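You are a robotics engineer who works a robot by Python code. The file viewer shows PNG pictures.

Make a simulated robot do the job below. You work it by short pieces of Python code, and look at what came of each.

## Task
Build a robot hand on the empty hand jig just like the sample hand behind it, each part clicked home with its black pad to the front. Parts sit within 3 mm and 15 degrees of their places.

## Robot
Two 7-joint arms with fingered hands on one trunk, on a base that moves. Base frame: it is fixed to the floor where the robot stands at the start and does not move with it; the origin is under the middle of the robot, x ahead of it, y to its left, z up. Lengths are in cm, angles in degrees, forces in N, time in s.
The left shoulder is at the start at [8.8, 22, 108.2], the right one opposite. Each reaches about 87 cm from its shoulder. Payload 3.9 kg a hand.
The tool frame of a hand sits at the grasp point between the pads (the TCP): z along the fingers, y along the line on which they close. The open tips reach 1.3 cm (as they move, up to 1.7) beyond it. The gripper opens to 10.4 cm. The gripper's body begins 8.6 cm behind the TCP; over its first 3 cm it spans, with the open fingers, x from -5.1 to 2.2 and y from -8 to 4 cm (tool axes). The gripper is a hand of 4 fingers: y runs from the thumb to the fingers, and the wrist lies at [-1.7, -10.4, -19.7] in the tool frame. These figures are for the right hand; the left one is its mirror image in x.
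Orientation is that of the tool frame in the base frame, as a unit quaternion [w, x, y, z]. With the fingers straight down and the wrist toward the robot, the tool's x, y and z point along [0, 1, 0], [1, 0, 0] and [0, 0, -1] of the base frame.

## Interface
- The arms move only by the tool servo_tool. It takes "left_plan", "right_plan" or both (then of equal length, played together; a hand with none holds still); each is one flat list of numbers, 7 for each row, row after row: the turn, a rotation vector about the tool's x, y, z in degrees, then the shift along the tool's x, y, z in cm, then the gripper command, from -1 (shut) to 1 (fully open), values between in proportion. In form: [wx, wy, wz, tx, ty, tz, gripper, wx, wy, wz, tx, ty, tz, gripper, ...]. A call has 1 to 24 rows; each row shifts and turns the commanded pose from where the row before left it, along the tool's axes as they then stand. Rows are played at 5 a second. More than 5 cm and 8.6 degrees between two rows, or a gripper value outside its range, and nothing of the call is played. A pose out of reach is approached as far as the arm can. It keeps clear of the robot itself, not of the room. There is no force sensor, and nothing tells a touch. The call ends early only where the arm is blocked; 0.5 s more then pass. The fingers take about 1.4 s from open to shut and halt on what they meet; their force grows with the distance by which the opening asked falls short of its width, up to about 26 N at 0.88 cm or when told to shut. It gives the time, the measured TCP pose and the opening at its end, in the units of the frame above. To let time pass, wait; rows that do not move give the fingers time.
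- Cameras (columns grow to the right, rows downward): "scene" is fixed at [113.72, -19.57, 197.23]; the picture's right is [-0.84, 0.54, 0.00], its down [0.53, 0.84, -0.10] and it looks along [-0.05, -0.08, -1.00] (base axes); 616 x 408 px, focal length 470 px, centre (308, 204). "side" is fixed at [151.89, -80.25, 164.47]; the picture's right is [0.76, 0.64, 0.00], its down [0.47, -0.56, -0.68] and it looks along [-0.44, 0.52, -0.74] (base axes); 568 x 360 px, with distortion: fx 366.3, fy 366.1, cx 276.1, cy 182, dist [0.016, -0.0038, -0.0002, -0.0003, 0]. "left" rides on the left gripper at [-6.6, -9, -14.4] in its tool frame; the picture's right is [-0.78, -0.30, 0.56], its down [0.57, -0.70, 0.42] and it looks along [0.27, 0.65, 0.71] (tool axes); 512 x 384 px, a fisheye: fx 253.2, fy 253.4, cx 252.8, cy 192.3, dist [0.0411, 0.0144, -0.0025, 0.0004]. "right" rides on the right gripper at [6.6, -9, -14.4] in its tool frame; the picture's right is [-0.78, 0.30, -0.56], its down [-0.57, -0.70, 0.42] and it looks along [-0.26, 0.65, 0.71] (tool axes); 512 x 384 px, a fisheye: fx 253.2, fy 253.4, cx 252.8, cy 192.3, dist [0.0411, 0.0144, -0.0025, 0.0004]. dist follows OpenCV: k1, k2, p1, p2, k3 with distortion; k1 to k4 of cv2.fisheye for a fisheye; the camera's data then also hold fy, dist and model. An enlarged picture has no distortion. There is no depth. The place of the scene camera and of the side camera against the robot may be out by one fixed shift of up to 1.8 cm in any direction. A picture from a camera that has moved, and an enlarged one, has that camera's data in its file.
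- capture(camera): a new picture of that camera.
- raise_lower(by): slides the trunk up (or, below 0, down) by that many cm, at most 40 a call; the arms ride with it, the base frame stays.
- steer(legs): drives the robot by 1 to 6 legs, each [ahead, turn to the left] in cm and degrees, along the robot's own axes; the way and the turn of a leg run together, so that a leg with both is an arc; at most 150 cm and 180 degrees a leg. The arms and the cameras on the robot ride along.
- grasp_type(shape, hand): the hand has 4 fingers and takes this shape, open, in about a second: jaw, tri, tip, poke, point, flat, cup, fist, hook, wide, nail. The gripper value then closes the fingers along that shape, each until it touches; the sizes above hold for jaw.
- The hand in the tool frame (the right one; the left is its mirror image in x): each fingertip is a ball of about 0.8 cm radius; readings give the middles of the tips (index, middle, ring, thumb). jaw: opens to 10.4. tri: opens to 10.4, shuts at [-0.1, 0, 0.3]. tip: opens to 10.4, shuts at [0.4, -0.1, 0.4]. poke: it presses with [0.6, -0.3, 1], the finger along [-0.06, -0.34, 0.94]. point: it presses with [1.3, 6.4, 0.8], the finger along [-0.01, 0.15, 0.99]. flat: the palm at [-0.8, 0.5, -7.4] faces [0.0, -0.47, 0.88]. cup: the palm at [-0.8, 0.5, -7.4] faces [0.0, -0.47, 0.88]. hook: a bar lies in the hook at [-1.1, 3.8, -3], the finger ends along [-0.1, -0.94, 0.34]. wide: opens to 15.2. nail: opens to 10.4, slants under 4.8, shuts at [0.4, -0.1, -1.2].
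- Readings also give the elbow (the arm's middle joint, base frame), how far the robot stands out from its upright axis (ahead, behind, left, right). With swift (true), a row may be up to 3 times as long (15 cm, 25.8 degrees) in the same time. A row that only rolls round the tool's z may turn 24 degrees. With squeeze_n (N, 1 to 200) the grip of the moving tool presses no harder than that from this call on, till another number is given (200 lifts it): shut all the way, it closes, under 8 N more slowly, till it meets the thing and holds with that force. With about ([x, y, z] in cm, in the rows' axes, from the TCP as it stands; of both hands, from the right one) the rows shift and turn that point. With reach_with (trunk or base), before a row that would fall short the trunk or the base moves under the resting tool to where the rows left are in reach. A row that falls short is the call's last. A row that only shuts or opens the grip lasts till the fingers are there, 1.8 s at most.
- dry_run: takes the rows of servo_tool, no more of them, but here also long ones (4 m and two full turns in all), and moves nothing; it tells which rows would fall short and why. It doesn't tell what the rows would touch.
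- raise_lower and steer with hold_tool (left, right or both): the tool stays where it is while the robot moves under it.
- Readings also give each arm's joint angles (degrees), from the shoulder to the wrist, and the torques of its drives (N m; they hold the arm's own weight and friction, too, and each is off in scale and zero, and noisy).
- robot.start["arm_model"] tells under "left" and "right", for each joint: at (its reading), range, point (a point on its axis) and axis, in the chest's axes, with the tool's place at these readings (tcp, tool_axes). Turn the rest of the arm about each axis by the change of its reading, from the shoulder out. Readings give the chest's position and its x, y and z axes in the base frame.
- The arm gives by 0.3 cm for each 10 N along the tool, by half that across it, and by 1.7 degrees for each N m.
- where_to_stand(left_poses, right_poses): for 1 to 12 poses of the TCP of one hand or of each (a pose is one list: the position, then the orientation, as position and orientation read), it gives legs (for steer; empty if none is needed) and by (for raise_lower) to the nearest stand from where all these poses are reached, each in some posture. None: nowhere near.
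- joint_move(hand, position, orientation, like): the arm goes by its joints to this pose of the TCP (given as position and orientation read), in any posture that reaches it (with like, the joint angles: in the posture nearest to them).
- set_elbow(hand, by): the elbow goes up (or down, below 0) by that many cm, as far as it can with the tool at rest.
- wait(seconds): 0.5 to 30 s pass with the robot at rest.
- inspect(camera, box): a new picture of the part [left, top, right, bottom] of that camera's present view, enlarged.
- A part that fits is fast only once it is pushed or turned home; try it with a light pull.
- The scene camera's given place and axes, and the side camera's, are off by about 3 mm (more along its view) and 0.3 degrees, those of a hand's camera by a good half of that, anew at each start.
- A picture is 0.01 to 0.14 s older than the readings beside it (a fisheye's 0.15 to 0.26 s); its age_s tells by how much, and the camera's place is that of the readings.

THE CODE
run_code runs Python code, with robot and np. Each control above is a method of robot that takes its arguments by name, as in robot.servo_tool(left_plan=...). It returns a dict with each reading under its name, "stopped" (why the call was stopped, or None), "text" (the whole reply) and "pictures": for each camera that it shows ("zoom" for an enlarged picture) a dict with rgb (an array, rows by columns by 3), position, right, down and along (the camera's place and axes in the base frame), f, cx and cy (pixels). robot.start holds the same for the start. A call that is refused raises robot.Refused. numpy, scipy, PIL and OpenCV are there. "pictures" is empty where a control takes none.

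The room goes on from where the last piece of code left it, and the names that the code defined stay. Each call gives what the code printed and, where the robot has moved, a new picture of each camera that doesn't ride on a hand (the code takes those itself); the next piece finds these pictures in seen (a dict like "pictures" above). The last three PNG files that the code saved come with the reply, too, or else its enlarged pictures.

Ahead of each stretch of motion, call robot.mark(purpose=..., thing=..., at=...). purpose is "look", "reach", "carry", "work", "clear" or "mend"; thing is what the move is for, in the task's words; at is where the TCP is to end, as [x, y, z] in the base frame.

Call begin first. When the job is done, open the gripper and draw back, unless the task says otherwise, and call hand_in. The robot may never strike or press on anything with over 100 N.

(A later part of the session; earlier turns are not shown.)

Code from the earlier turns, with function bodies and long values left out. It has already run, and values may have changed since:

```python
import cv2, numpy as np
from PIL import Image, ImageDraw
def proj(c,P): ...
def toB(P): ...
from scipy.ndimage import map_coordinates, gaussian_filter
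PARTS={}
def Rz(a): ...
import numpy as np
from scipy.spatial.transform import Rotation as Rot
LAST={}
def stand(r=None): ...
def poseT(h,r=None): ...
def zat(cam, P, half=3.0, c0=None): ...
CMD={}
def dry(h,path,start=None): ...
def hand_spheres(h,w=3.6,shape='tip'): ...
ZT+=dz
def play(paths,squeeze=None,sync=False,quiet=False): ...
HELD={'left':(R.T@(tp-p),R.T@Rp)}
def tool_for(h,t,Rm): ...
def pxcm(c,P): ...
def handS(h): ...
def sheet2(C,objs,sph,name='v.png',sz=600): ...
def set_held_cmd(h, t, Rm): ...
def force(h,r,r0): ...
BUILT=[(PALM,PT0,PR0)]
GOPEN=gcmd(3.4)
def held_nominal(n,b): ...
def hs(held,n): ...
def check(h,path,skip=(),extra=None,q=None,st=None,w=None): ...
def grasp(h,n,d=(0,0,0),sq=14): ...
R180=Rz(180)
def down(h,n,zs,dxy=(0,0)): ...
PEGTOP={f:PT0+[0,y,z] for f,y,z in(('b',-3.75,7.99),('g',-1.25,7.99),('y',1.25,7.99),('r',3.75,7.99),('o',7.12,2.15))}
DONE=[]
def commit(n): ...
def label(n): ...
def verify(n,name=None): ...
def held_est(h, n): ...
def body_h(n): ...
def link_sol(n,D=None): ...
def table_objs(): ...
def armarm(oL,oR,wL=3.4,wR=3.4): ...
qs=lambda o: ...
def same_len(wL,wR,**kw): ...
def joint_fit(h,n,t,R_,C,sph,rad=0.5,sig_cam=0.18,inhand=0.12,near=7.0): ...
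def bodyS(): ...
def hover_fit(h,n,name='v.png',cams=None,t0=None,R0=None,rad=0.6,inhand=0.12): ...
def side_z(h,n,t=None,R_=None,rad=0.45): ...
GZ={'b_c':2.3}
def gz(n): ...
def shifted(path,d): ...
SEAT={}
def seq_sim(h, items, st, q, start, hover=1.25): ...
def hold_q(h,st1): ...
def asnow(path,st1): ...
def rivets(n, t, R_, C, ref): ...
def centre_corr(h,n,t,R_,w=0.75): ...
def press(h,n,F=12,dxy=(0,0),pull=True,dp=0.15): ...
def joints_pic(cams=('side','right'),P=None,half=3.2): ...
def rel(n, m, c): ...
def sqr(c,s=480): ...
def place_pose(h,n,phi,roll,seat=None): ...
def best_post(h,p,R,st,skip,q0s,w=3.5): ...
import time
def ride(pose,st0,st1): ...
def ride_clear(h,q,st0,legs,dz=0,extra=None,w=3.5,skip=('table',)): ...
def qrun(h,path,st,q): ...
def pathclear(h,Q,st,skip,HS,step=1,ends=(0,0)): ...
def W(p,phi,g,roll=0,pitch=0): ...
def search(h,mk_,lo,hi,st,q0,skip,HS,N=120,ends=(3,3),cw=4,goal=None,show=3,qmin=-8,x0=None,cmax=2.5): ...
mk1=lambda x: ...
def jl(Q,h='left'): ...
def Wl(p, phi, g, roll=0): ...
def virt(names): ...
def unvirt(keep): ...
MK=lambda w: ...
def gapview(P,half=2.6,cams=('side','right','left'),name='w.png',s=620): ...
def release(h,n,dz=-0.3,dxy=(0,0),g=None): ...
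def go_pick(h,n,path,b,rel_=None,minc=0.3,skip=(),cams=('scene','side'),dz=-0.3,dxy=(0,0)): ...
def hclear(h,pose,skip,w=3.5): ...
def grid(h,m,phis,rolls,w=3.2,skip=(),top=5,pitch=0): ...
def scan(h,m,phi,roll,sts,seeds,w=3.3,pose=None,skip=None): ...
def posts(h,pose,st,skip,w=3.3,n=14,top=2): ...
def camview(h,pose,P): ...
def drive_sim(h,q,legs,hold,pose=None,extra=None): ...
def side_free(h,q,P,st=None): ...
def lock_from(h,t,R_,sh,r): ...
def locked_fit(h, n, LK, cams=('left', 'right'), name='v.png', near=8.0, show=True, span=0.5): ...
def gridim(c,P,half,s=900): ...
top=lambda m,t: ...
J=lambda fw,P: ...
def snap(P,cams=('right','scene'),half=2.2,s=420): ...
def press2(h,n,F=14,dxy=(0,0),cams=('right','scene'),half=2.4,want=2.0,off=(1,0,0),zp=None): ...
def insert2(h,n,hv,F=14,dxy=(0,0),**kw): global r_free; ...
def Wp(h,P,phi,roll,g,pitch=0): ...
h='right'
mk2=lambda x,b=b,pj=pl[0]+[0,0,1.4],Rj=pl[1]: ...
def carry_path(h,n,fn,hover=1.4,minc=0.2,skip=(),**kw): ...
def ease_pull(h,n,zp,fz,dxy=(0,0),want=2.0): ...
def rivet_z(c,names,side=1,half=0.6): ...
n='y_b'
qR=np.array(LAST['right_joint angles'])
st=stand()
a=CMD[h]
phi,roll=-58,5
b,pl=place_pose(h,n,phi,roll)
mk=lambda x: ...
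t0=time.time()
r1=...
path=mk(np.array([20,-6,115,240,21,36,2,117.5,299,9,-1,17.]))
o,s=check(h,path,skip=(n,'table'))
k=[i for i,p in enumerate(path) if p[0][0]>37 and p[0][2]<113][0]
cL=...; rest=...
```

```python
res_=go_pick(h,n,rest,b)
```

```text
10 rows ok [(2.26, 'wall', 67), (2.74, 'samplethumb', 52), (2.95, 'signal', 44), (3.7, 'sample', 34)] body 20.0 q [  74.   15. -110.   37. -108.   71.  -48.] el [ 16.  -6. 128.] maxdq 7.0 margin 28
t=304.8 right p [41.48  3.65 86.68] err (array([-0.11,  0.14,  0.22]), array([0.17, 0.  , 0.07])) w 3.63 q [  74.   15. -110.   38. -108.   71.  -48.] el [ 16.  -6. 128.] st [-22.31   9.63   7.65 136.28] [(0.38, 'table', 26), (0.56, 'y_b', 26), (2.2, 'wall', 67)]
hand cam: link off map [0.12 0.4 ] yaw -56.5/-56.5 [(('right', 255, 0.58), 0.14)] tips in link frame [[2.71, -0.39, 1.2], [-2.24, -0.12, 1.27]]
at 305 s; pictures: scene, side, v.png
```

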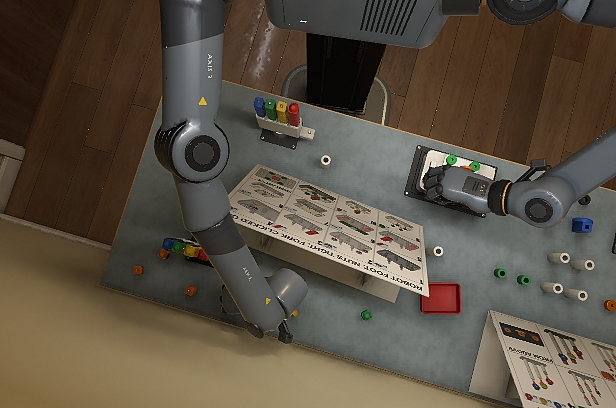

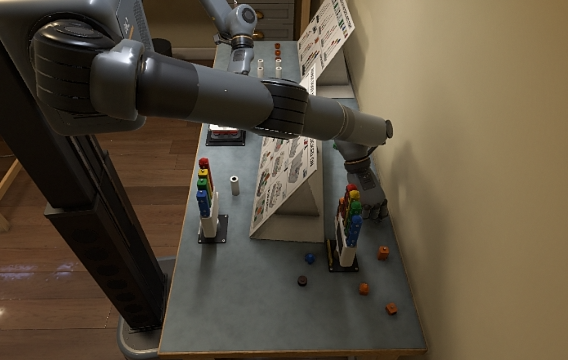

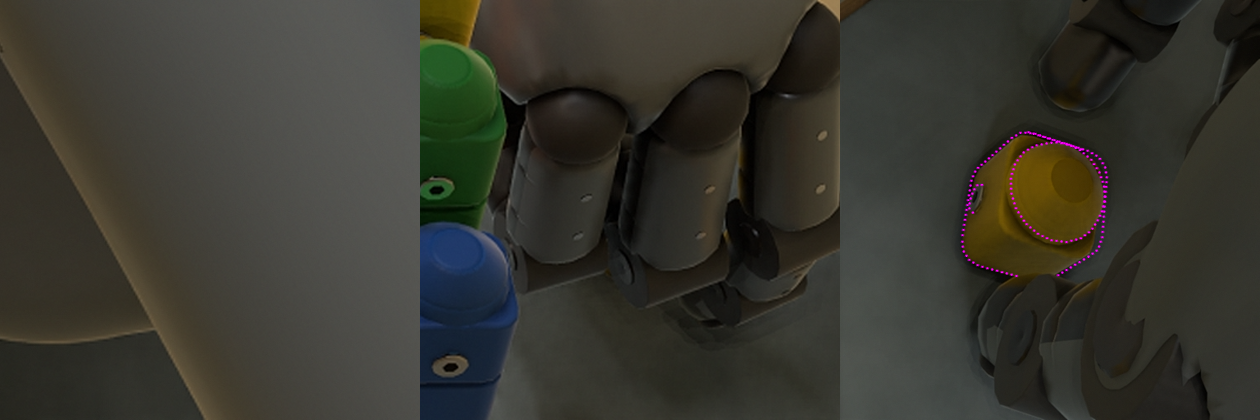

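```python
d=centre_corr(h,n,*res_); print(d); grasp(h,n,d*[0.85,0.85,1],14); HELD[h]=held_est(h,n)
fn=lambda b,pj,Rj:MK([(b[0],b[1],-1),(b[0]+[0,0,4],b[1],-1),(b[0]+[-1,0,18],b[1],-1),Wp(h,[36,2,118.5],299,9,-1),Wp(h,[20,-6,116],240,12,-1),(pj+[4,-1,3.2],Rz(10)@Rj,-1),(pj+[0,-0.2,1.6],Rj,-1),(pj,Rj,-1)])
hv=carry_path(h,n,fn,hover=1.9)
```

```text
[ 0.17  0.19 -0.1 ]
closed w 1.83 tips [[0.89, 1.45, 0.45], [-0.14, -1.58, 0.18]] link [41.98  3.92 85.42] [ -2.    2.5 306.7] [(('right', 160, 0.73), 0.18)] tips in link frame [[1.76, 0.2, 0.51], [-1.43, 0.1, 0.84]]
   28 rows ok [(1.05, 'Br', 71), (1.15, 'By', 71), (2.11, 'wall', 67), (2.37, 'Bg', 71)] body 5.9 q [  88.   69. -110.  133.  -60.   61.   83.] el [ 12. -28. 143.] maxdq 8.0 margin 10
t=313.1 right p [ -0.37   1.47 108.63] err (array([-0.07, -0.14,  0.28]), array([-0.02,  0.17, -0.1 ])) w 1.68 q [  91.   68. -113.  133.  -58.   60.   81.] el [ 12. -28. 144.] st [-22.34   9.61   7.65 136.34] [(1.78, 'Br', 50), (1.78, 'By', 50), (2.8, 'Bg', 50)]
tips [0.89, 1.45, 0.45] [0.02, -1.68, 0.19]
link - seat [-0.19 -0.04  1.73] by cmd [ 0.  -0.   1.9] cam shift {'left': array([-0.09, -0.79, -0.05]), 'right': array([-0.05,  0.2 , -0.03])} tilt x,y / yaw [ -3.7   1.6 179.5] 
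   [('si-l', 88, 0.86, 0.19), ('le-l', 111, 0.83, 0.2), ('le-r', 297, 0.96, 0.16), ('ri-l', 108, 0.94, 0.24), ('ri-r', 269, 0.96, 0.15)] tips in link [[1.63, 0.25, 1.11], [-1.63, 0.11, 1.08]]
at 313 s; pictures: scene, side, v.png
```

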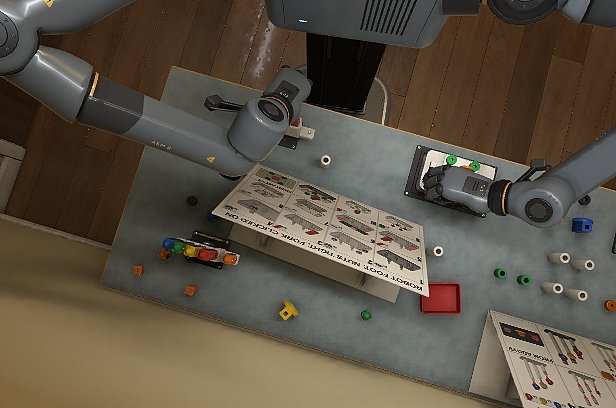

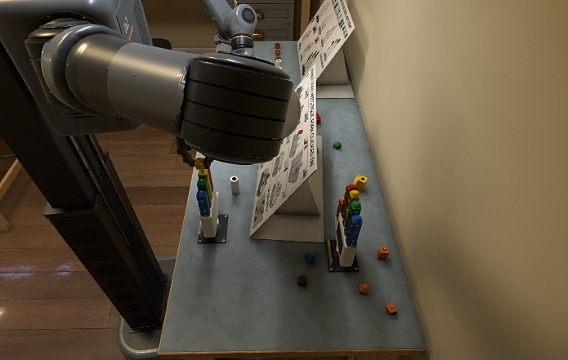

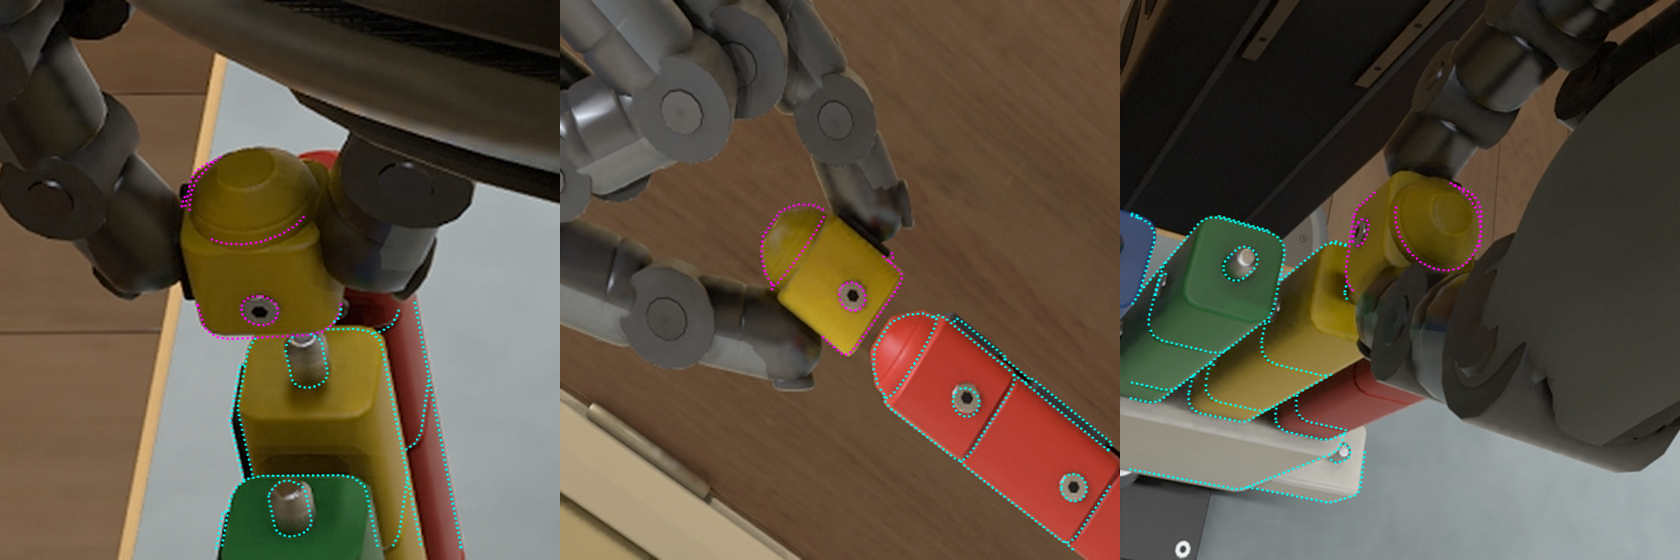

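```python
set_held_cmd(h,*hv); r0=LAST
r=down(h,n,[1.55,1.3],(0.05,-0.02)); hv=hover_fit(h,n,t0=SEAT[n]+[0.05,0,1.3],R0=R180,rad=0.35,inhand=0.25)
```

```text
link - seat [0.07 0.06 1.21] by cmd [ 0.05 -0.02  1.3 ] cam shift {'left': array([-0.02, -1.22, -0.13]), 'right': array([-0.21,  0.19, -0.16])} tilt x,y / yaw [  3.2  -3.4 180.6] 
   [('le-l', 115, 0.68, 0.11), ('le-r', 339, 0.91, 0.12), ('ri-l', 119, 0.94, 0.17), ('ri-r', 302, 0.96, 0.09)] tips in link [[1.79, 0.1, 0.99], [-1.46, -0.01, 1.14]]
at 314 s; pictures: scene, side, v.png
```

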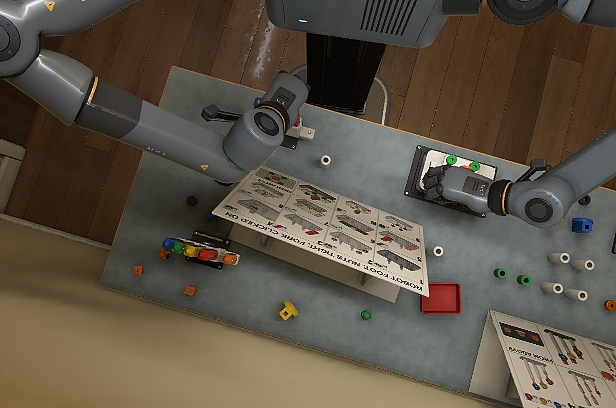

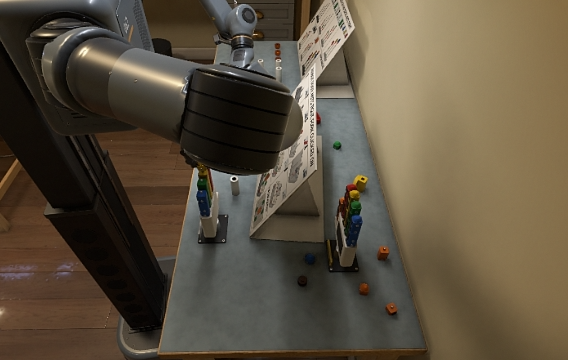

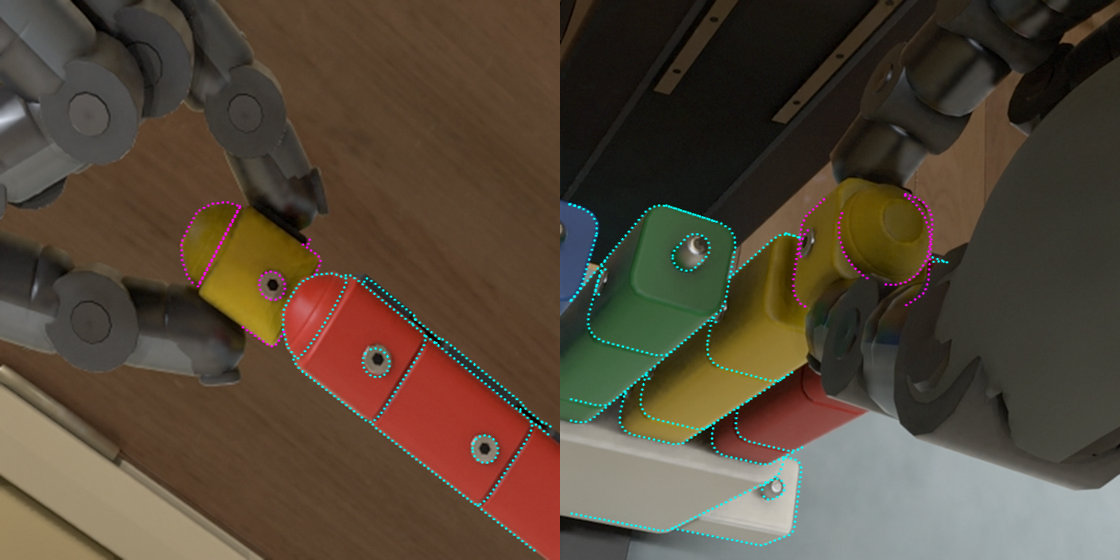

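```python
Rh=Rot.from_rotvec(0.55*Rot.from_matrix(hv[1]@R180.T).as_rotvec()).as_matrix()@R180
cen=np.array([0,0,0.87]); th=hv[0]+hv[1]@cen-Rh@cen; print((th-SEAT[n]).round(2))
ok=insert2(h,n,(th,Rh),dxy=(0.05,-0.02),cams=('right','left'),off=(0.5,0,0.3))
```

```text
[0.1  0.04 1.21]
on peg: force [ 1.1 -0.1 -4.4] lag [-0.06 -0.07  0.29]
pressed at -0.74: force [ -0.1   1.6 -15.2] lag [-0.01  0.02  0.63] tips [0.89, 1.45, 0.45] [-0.11, -1.66, 0.16]
eased at -0.25: force [-0.3  1.3 -6.2]
pulled at -0.05: force [-0.2  0.8 -2.1]
pulled at 0.08: force [0.2 0.4 1.9]
at 318 s; pictures: scene, side, w.png
```

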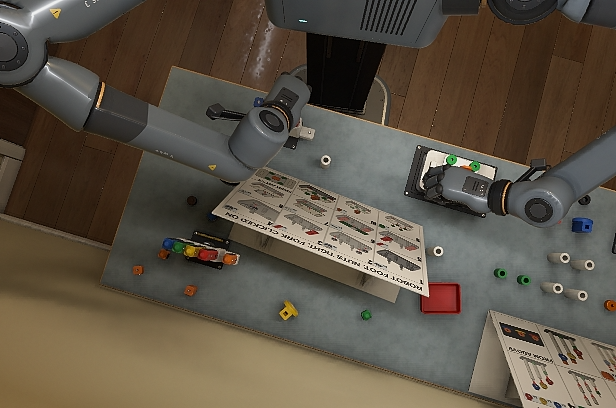

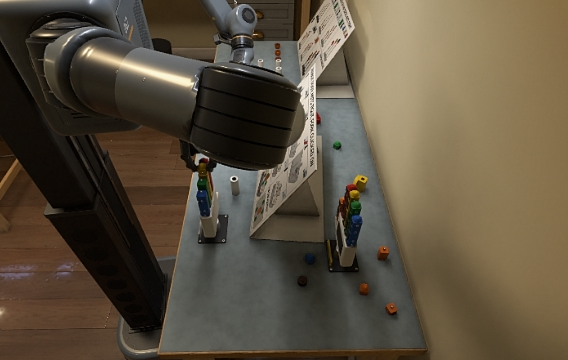

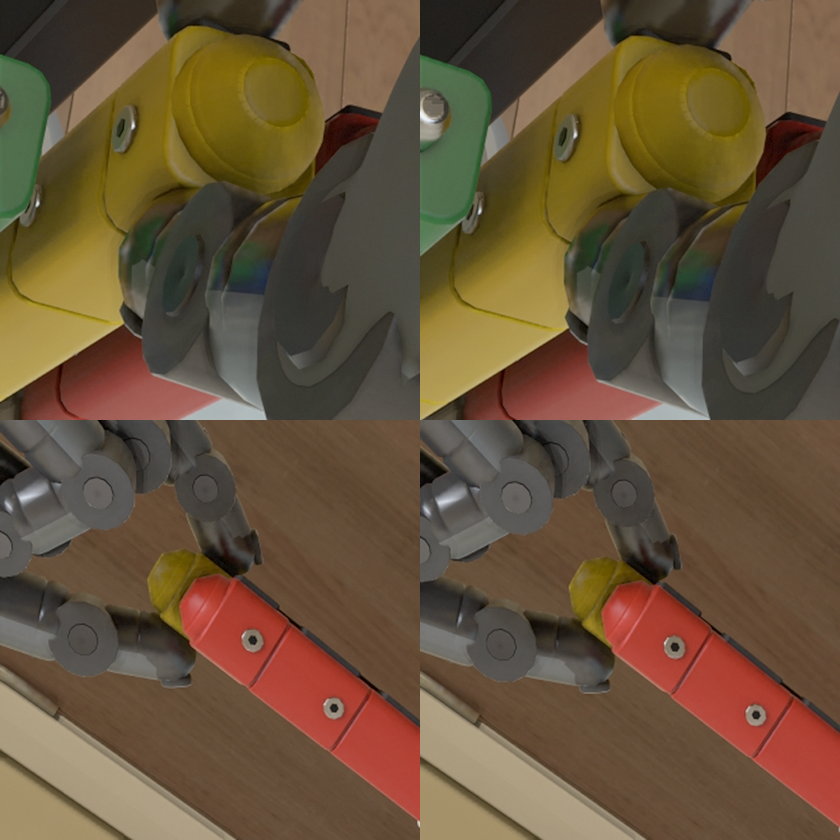

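```python
commit('y_b'); n='b_a'; GZ[n]=0.97; qR=np.array(LAST['right_joint angles']); a=CMD[h]
grid(h,n,range(124,144,3),range(-26,-6,3),w=3.4,top=4)
phi,roll=131,-18; b,pl=place_pose(h,n,phi,roll); print(hclear(h,b,(n,'table')))
mk=lambda x:MK([(a[0],a[1],GOPEN),(a[0]+[0,0,4.0],a[1],GOPEN),Wp(h,x[:3],x[3],x[4],GOPEN),(b[0]+[x[5],x[6],x[7]],b[1],GOPEN),(b[0]+[0,0,3.5],b[1],GOPEN),(b[0],b[1],GOPEN)])
r1=search(h,mk,[6,-16,102,140,-18,-4,-5,7],[18,-2,112,175,5,1,0,13],st,qR,(n,'table'),hand_spheres(h,3.5),N=60,ends=(3,0),cmax=1.8)
hd=held_nominal(n,b); HS=np.vstack([hand_spheres(h,2.1),hs(hd,n)])
mk2=lambda x,b=b,pj=pl[0]+[0,0,1.6],Rj=pl[1]:MK([(b[0],b[1],-1),(b[0]+[0,0,3],b[1],-1),(b[0]+[x[0],x[1],x[2]],b[1],-1),(pj+[x[3],x[4],x[5]],Rz(-x[6])@Rj,-1),(pj+[0,-0.4,1.0],Rj,-1),(pj,Rj,-1)])
r2=search(h,mk2,[-7,-5,6,1,-6,0,0],[-1,0,12,8,-1,3,20],st,r1[5][-1],(n,'table'),HS,N=60,ends=(0,3),cmax=1.8); print(side_free(h,r2[5][-1],SEAT[n]+[0,0,2]))
```

```text
b_a (np.float64(1.7), 124, -14, [(1.98, 'brown', 30), (2.04, 'sample', 37), (2.31, 'cardbase', 8)], np.float64(1.4))
b_a (np.float64(1.7), 127, -14, [(1.8, 'sample', 37), (2.16, 'brown', 30), (2.3, 'samplebase', 33)], np.float64(1.4))
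b_a (np.float64(1.68), 124, -17, [(1.89, 'brown', 30), (2.33, 'cardbase', 8), (2.41, 'samplebase', 33)], np.float64(1.38))
b_a (np.float64(1.68), 127, -17, [(2.07, 'brown', 30), (2.3, 'samplebase', 33), (2.36, 'sample', 37)], np.float64(1.38))
[(2.13, 'samplebase', 33), (2.2, 'sample', 37), (2.22, 'samplelabel', 32), (2.27, 'brown', 29)]
  sc 14.3 [10.0, -2.0, 109.0, 164.0, 2.0, -2.0, -4.0, 10.0] dq 10 m 12 c 2.0 15 rows; end [  52.   70. -109.   84.  -11.   41.   21.]
  sc 14.1 [12.0, -2.0, 108.0, 166.0, 5.0, -4.0, -5.0, 10.0] dq 10 m 13 c 2.1 16 rows; end [  52.   70. -109.   84.  -11.   41.   20.]
  sc 14.1 [12.0, -2.0, 107.0, 168.0, 3.0, -4.0, -4.0, 10.0] dq 9 m 13 c 1.8 16 rows; end [  52.   70. -108.   83.  -11.   41.   21.]
  sc 8.6 [-1.0, -2.0, 6.0, 4.0, -2.0, 1.0, 0.0] dq 7 m 6 c 1.9 13 rows; end [  76.   99. -116.  138.  -57.   57.   42.]
  sc 8.6 [-1.0, -1.0, 7.0, 5.0, -3.0, 1.0, 0.0] dq 7 m 6 c 1.8 13 rows; end [  76.   99. -116.  138.  -57.   57.   42.]
  sc 8.6 [-2.0, -2.0, 6.0, 5.0, -3.0, 1.0, 3.0] dq 7 m 6 c 1.9 13 rows; end [  76.   99. -116.  138.  -57.   57.   42.]
-3.5
at 318 s; pictures: none, as the robot has not moved
```

```python
path=mk(np.array([10,-2,109,164,2,-2,-4,10.]))
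res_=go_pick(h,n,path,b,rel_='y_b',dz=-0.18)
verify('y_b'); verify('r_a'); Cc=gapview(SEAT['y_d']+[0,0,1],4.5,('scene','side'),s=700)
```

```text
15 rows ok [(0.53, 'By', 26), (1.63, 'Br', 26), (1.92, 'card', 37), (2.16, 'samplebase', 50)] body 6.7 q [  52.   70. -108.   83.  -11.   41.   20.] el [  7. -33. 131.] maxdq 9.0 margin 13
t=322.8 right p [24.62 -9.43 86.73] err (array([ 0.08, -0.04,  0.16]), array([ 0.08, -0.04, -0.06])) w 3.28 q [  52.   70. -108.   83.  -11.   41.   20.] el [  7. -33. 131.] st [-22.28   9.58   7.65 136.45] [(0.29, 'table', 50), (0.33, 'b_a', 50), (2.14, 'samplebase', 50)]
hand cam: link off map [-0.1  -0.18] yaw 133.4/134.4 [(('right', 232, 0.81), 0.11)] tips in link frame [[2.66, -0.26, 1.35], [-2.48, 0.07, 1.21]]
verify y_b [0.08 0.   0.08] [ -3.5   1.4 180.5] [(('scene', 194, 0.4), 0.18), (('side', 181, 0.51), 0.2)]
verify r_a [ 0.07 -0.04  0.06] [ -3.3   3.1 185.6] [(('scene', 201, 0.52), 0.14), (('side', 112, 0.66), 0.17)]
at 323 s; pictures: scene, side, v.png, w.png
```

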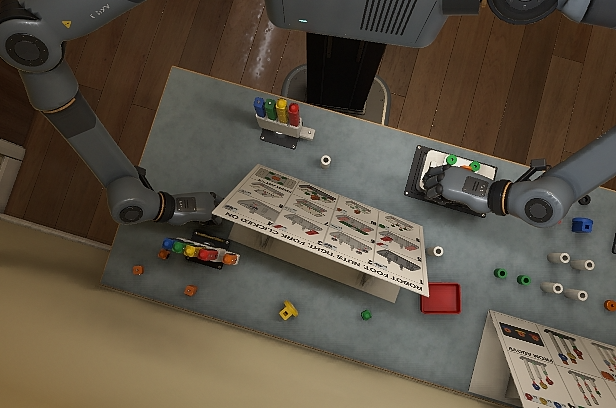

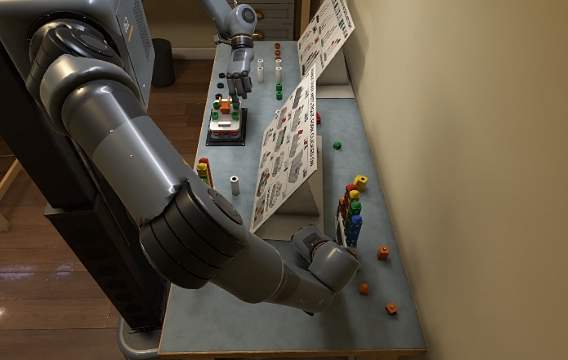

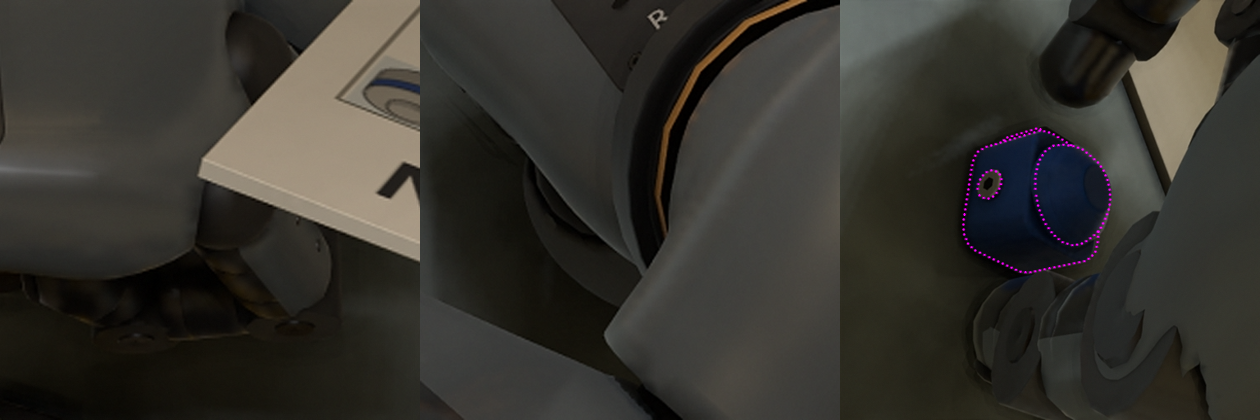

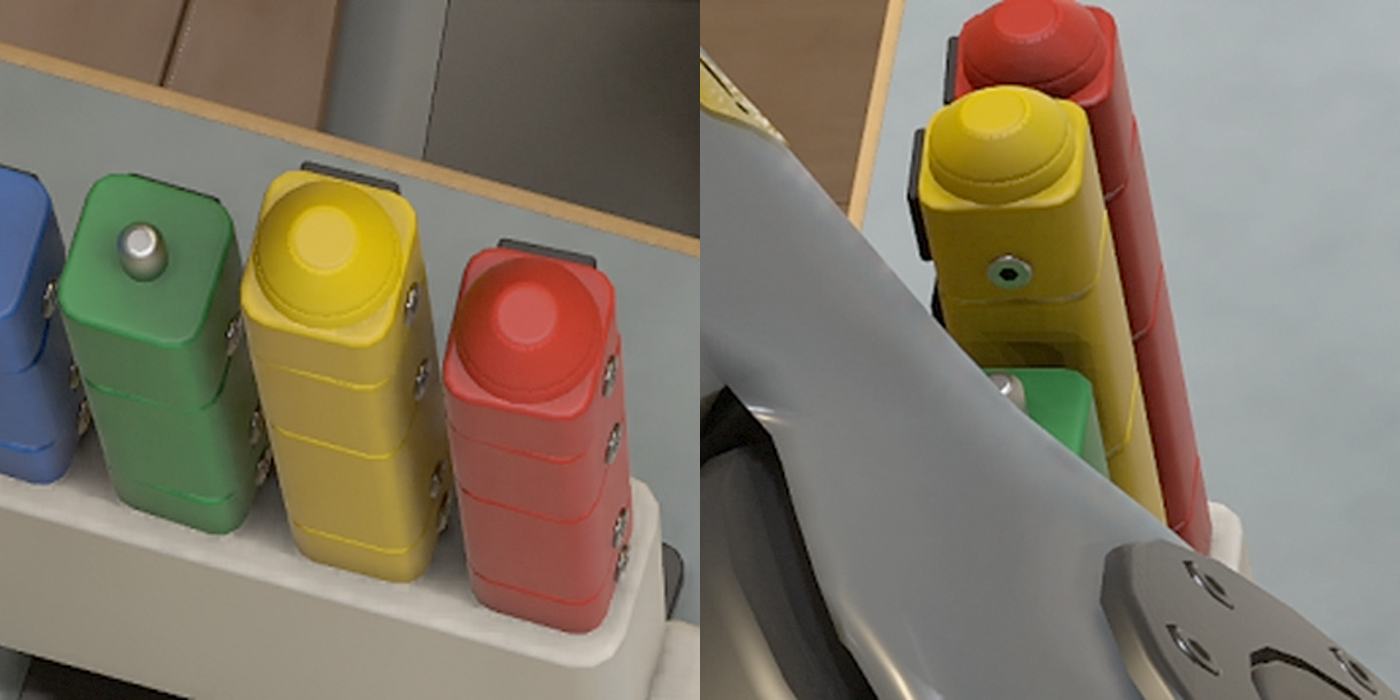

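```python
d=centre_corr(h,n,*res_); d[2]=-0.14; print(d); grasp(h,n,d,14); HELD[h]=held_est(h,n)
hv=carry_path(h,n,lambda b,pj,Rj:mk2(np.array([-1.5,-2,6.5,4.5,-2.5,1,0]),b,pj,Rj),hover=1.7)
```

```text
[-0.13 -0.11 -0.14]
closed w 1.62 tips [[0.85, 1.51, 0.41], [-0.22, -1.51, 0.29]] link [24.28 -9.42 85.21] [ -2.   -0.2 137.8] [(('right', 145, 0.73), 0.08)] tips in link frame [[1.52, 0.17, 1.01], [-1.69, 0.19, 1.08]]
   13 rows ok [(0.96, 'Bb', 71), (1.02, 'Bg', 71), (2.36, 'card', 37), (2.43, 'brown', 47)] body 6.0 q [  76.   97. -115.  137.  -57.   59.   43.] el [  0. -37. 143.] maxdq 7.0 margin 7
t=327.7 right p [ -0.07  -3.46 107.4 ] err (array([-0.06,  0.17,  0.35]), array([ 0.01,  0.12, -0.03])) w 1.66 q [  74.   97. -111.  137.  -57.   60.   44.] el [  0. -37. 143.] st [-22.48   9.59   7.65 136.59] [(1.75, 'Bg', 26), (2.03, 'Bb', 26), (3.38, 'By', 26)]
tips [0.82, 1.57, 0.35] [0.0, -1.63, 0.29]
link - seat [0.18 0.07 2.05] by cmd [-0.   0.   1.7] cam shift {'left': array([-0.06, -1.09, -0.11]), 'right': array([-0.02,  0.26, -0.07])} tilt x,y / yaw [ -1.6   0.7 179.3] 
   [('le-l', 37, 0.97, 0.13), ('le-r', 109, 0.78, 0.12), ('ri-l', 104, 0.85, 0.15), ('ri-r', 334, 0.93, 0.18)] tips in link [[1.8, -0.03, 1.04], [-1.5, -0.09, 0.92]]
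at 328 s; pictures: scene, side, v.png
```

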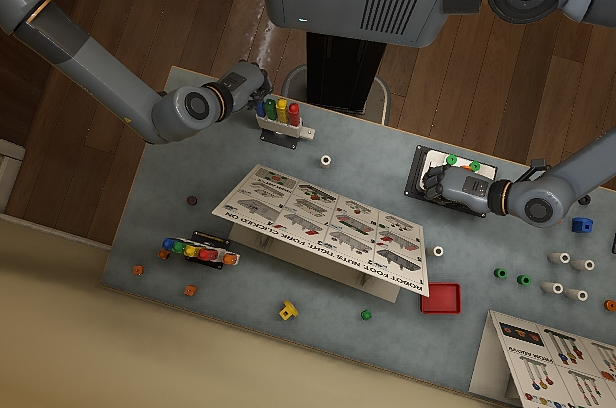

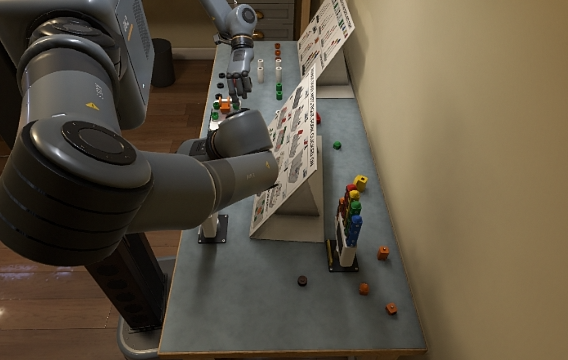

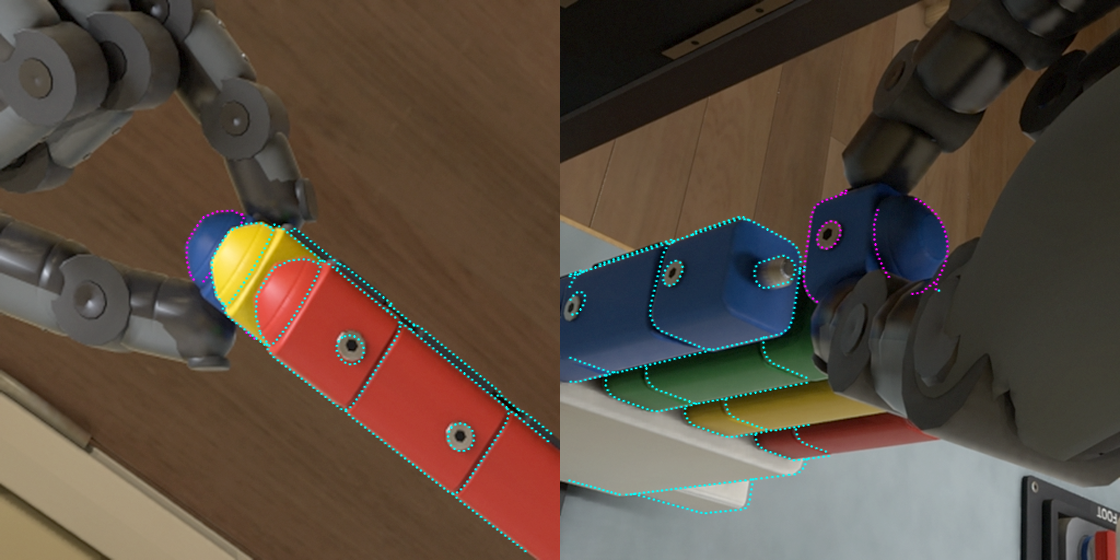

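```python
iB=DONE.index('b_b')+1; B0=BUILT[iB]; BUILT[iB]=(B0[0],B0[1]+[0.07,0,0.17],B0[2])
hv=hover_fit(h,n,t0=hv[0],R0=R180,rad=0.3,inhand=0.25,cams=('left','right'))
cR=zat('right',SEAT[n]+[0,0,-1],5.0); im,inv,fw=gridim(cR,SEAT[n]+[0,0,-0.3],3.6,1000)
pts=[hv[0]+[0,-1.03,0.59],BUILT[iB][1]+[0,-1.03,0.59],SEAT['b_c']+[0.04,-1.03,0.59+0.05]]
for Pw in pts: x,y=fw(Pw)[0]; cv2.drawMarker(im,(int(x),int(y)),(255,0,255),cv2.MARKER_CROSS,16,1); print(round(x),round(y))
print(J(fw,pts[0]).round()); Image.fromarray(im).save('w.png')
```

```text
link - seat [0.15 0.19 2.08] by cmd [-0.   0.   1.7] cam shift {'left': array([-0.06, -1.28, -0.11]), 'right': array([-0.03,  0.35, -0.05])} tilt x,y / yaw [  0.1  -1.3 179.3] 
   [('le-l', 37, 0.95, 0.14), ('le-r', 110, 0.85, 0.12), ('ri-l', 100, 0.85, 0.12), ('ri-r', 342, 0.96, 0.13)] tips in link [[1.8, -0.03, 0.98], [-1.5, -0.09, 0.95]]
720 385
284 490
5 571
[[-19. 105. 114.]
 [144.  59. -34.]]
at 328 s; pictures: v.png, w.png
```

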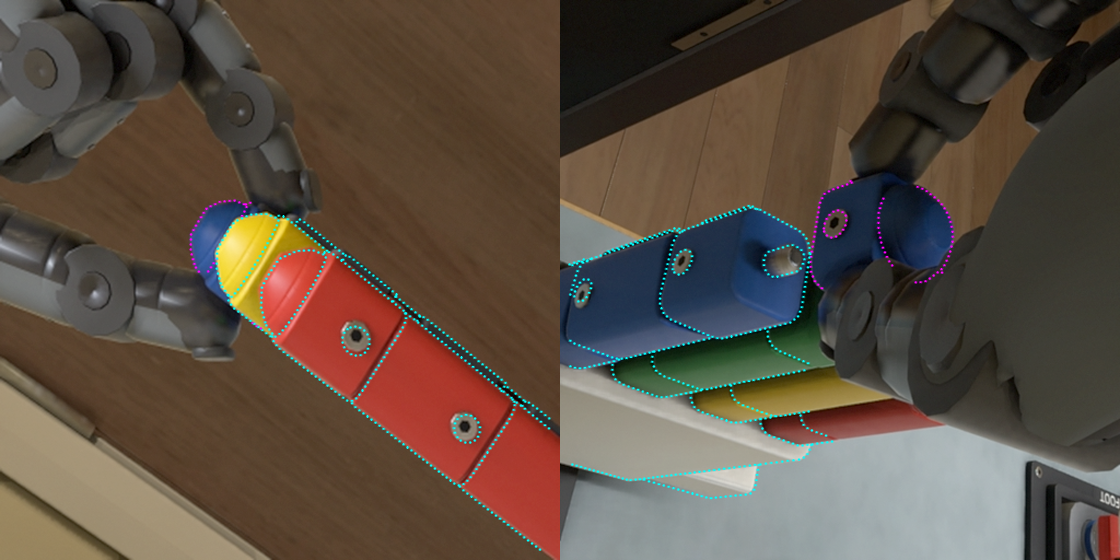

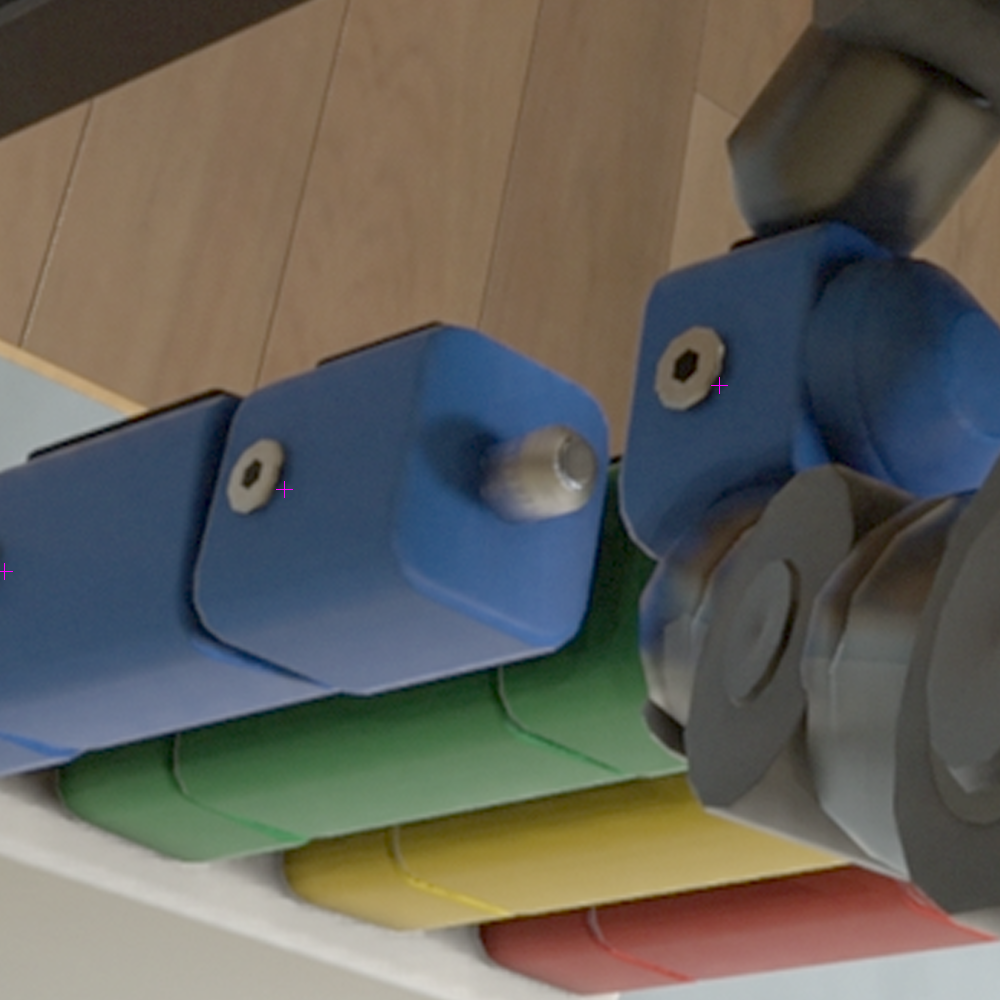

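```python
BUILT[iB]=B0
set_held_cmd(h,hv[0]+[0,-0.03,-0.02],R180); r_free=LAST; dxy=(0.06,0.0)
robot.mark(purpose='work',thing=label(n),at=list(toB(tool_for(h,PEGTOP['b'],R180)[0])))
r=down(h,n,[1.7,1.35,1.05,0.8,0.6,0.42],dxy); fz=force(h,r,r_free); print('on peg',fz,(poseT(h)[0]-CMD[h][0]).round(2))
Image.fromarray(gridim(zat('right',SEAT[n]+[0,0,-1],4.4),SEAT[n]+[0,0,-1],3.6,800)[0]).save('w.png')
```

```text
on peg [-0.8 -1.2 -1.3] [0.03 0.1  0.28]
at 329 s; pictures: scene, side, w.png
```

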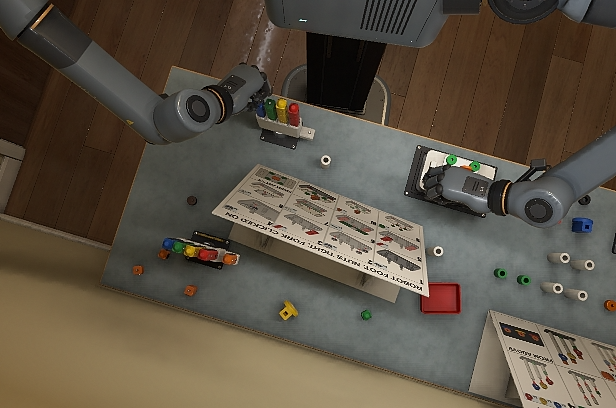

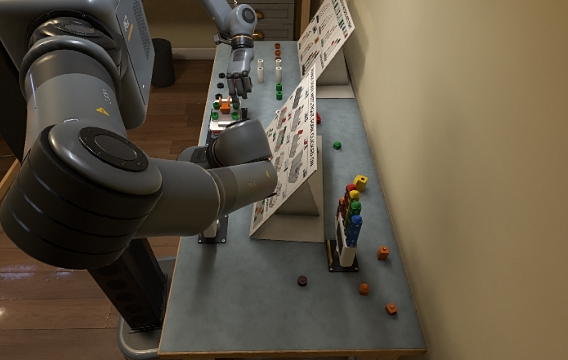

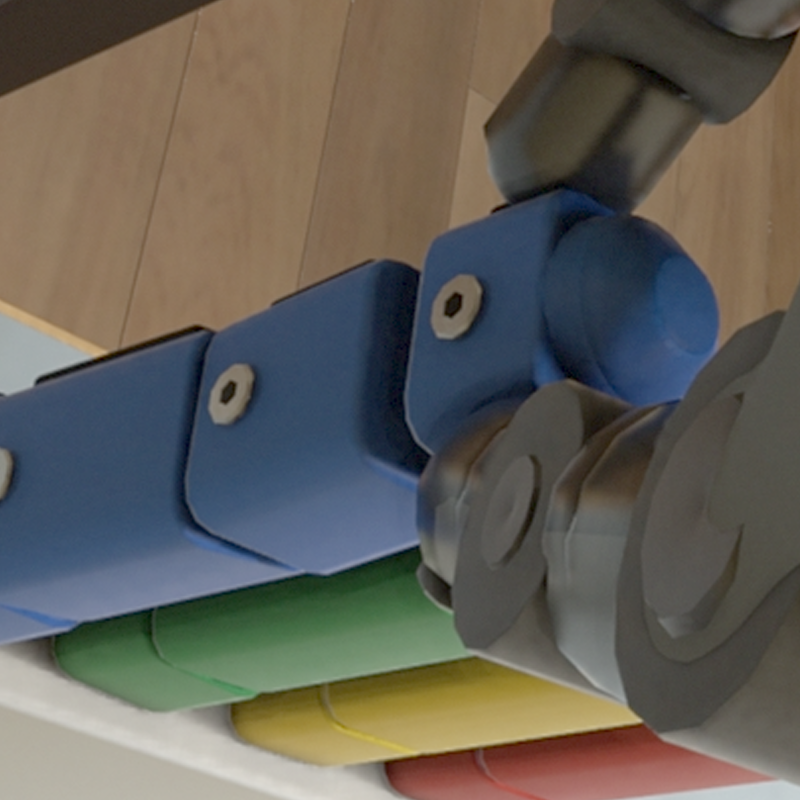

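```python
ims=[]; Pv=SEAT[n]+[0,0,-1]
for zs in([0.2,0.0],[-0.2,-0.4],[-0.6,-0.78],[-0.95]):
    r=down(h,n,zs,dxy); fz=force(h,r,r_free); zl=zs[-1]; print(zl,fz,(poseT(h)[0]-CMD[h][0]).round(2),r['right_fingertips'][0],r['right_fingertips'][3]); ims.append(gridim(zat('right',Pv,4.0),Pv,3.2,470)[0])
    if fz[2]<-15 or (len(ims)==1 and fz[2]<-11): break
Image.fromarray(np.hstack(ims)).save('w.png')
```

```text
0.0 [-1.2  0.3 -6. ] [-0.05 -0.11  0.4 ] [0.81, 1.44, 0.39] [-0.11, -1.49, 0.22]
-0.4 [-1.5 -1.  -6.5] [-0.04  0.08  0.42] [0.81, 1.44, 0.39] [-0.11, -1.49, 0.22]
-0.78 [ -1.1  -0.6 -11. ] [0.01 0.13 0.49] [0.79, 1.36, 0.49] [-0.11, -1.49, 0.22]
-0.95 [ 0.2 -2.3 -7.2] [0.02 0.09 0.47] [0.77, 1.43, 0.34] [0.0, -1.54, 0.16]
at 332 s; pictures: scene, side, w.png
```

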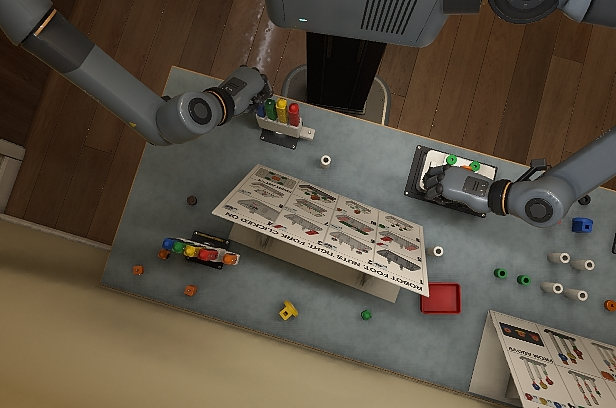

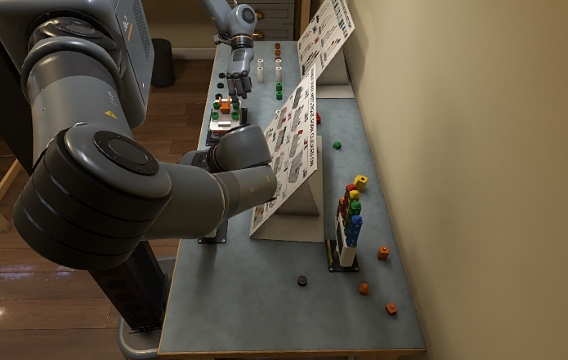

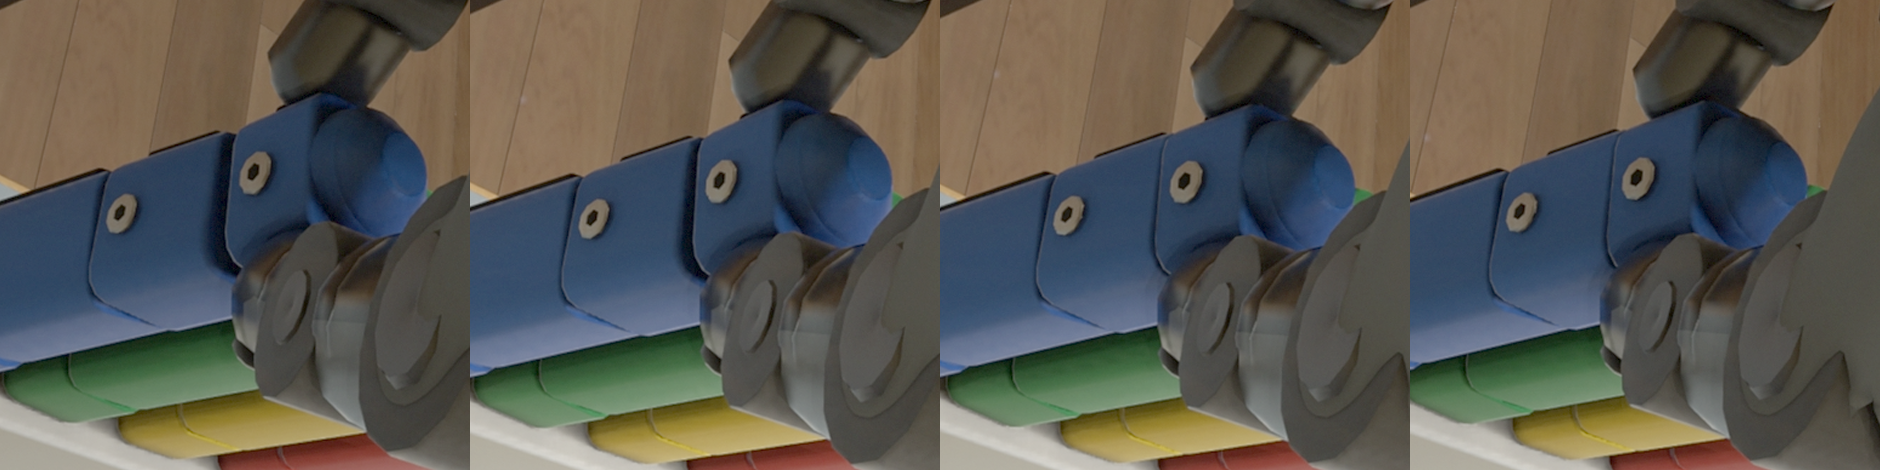

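```python
f1=ease_pull(h,n,zl,fz,(0.06,0.04),want=2.3)
Image.fromarray(np.hstack([gridim(zat(k,Pv+[0,0,-1],4.8),Pv+[0,0,-1],4.0,800)[0] for k in('right','scene')])).save('w.png')
```

```text
eased at -0.78: force [ 0.2 -2.3 -2.8]
pulled at -0.62: force [-0.4 -1.2 -1. ]
pulled at -0.52: force [-1.5 -1.4  0.1]
pulled at -0.45: force [-1.  -1.6  0.4]
at 333 s; pictures: scene, side, w.png
```

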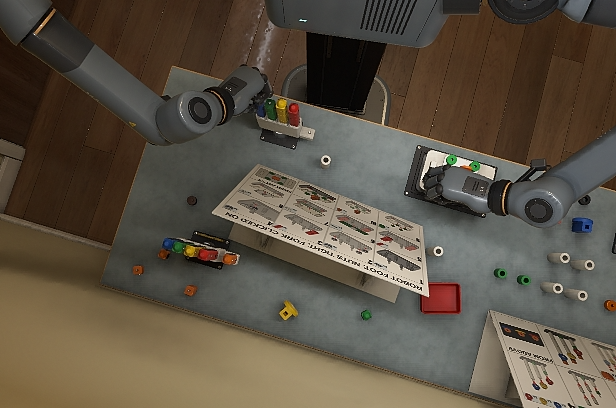

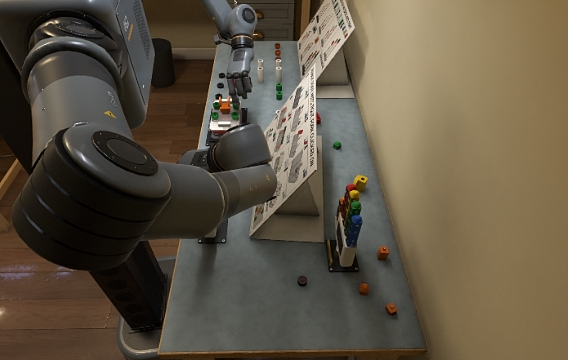

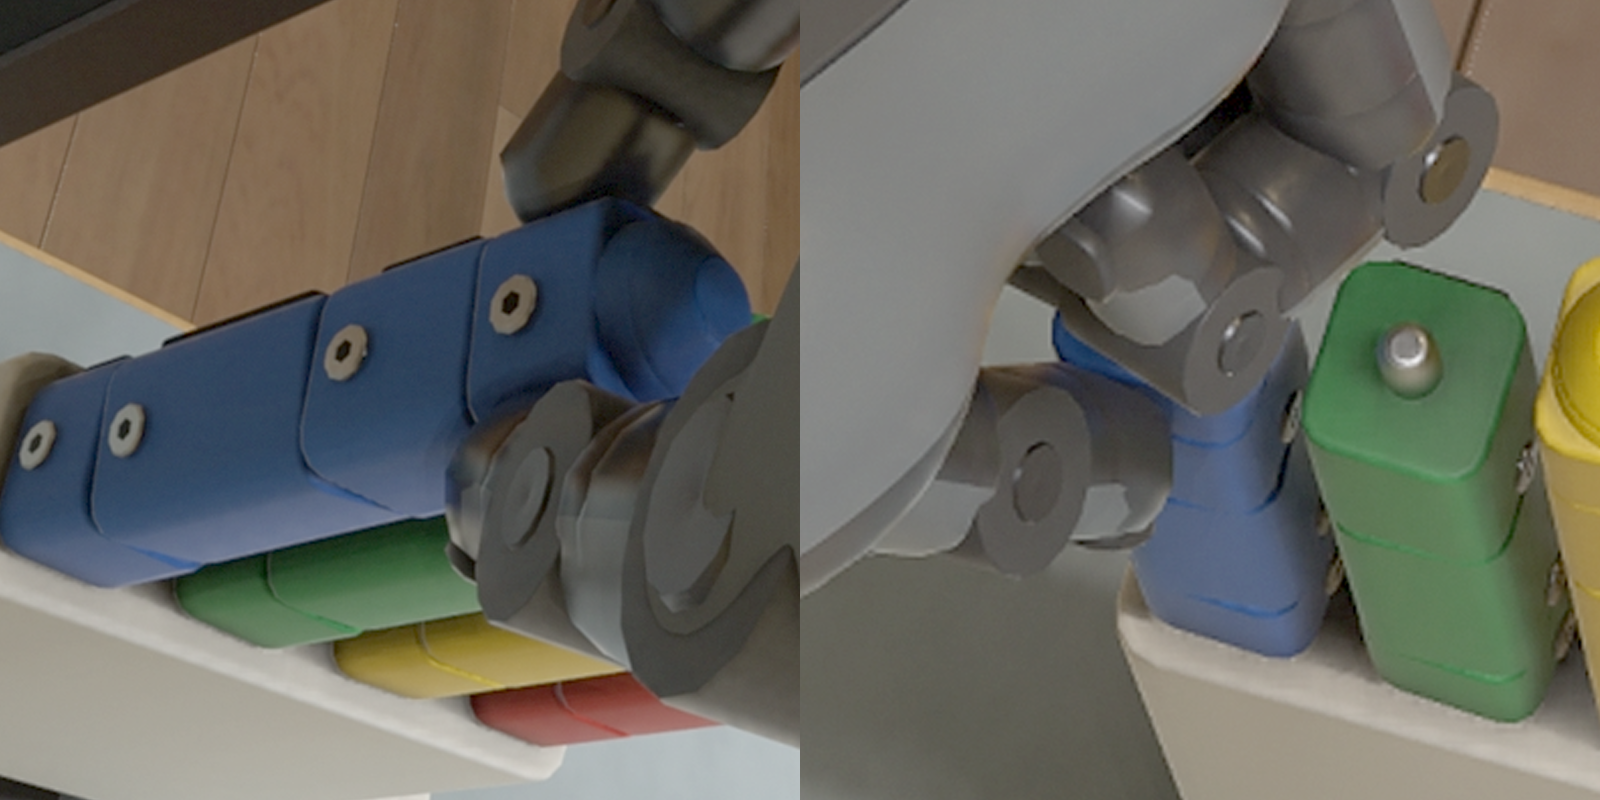

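```python
A0=[gridim(zat(k,Pv+[0,0,-1],3.6),Pv+[0,0,-1],3.0,600)[0] for k in('right','scene')]
r=down(h,n,[-0.38,-0.3],(0.1,0.14)); f1=force(h,r,r_free); print(f1,r['right_fingertips'][0],r['right_fingertips'][3])
A1=[gridim(zat(k,Pv+[0,0,-1],3.6),Pv+[0,0,-1],3.0,600)[0] for k in('right','scene')]
Image.fromarray(np.vstack([np.hstack(A0),np.hstack(A1)])).save('w.png')
```

```text
[-0.1 -0.1  5.6] [0.82, 1.41, 0.47] [-0.04, -1.57, 0.29]
at 334 s; pictures: scene, side, w.png
```

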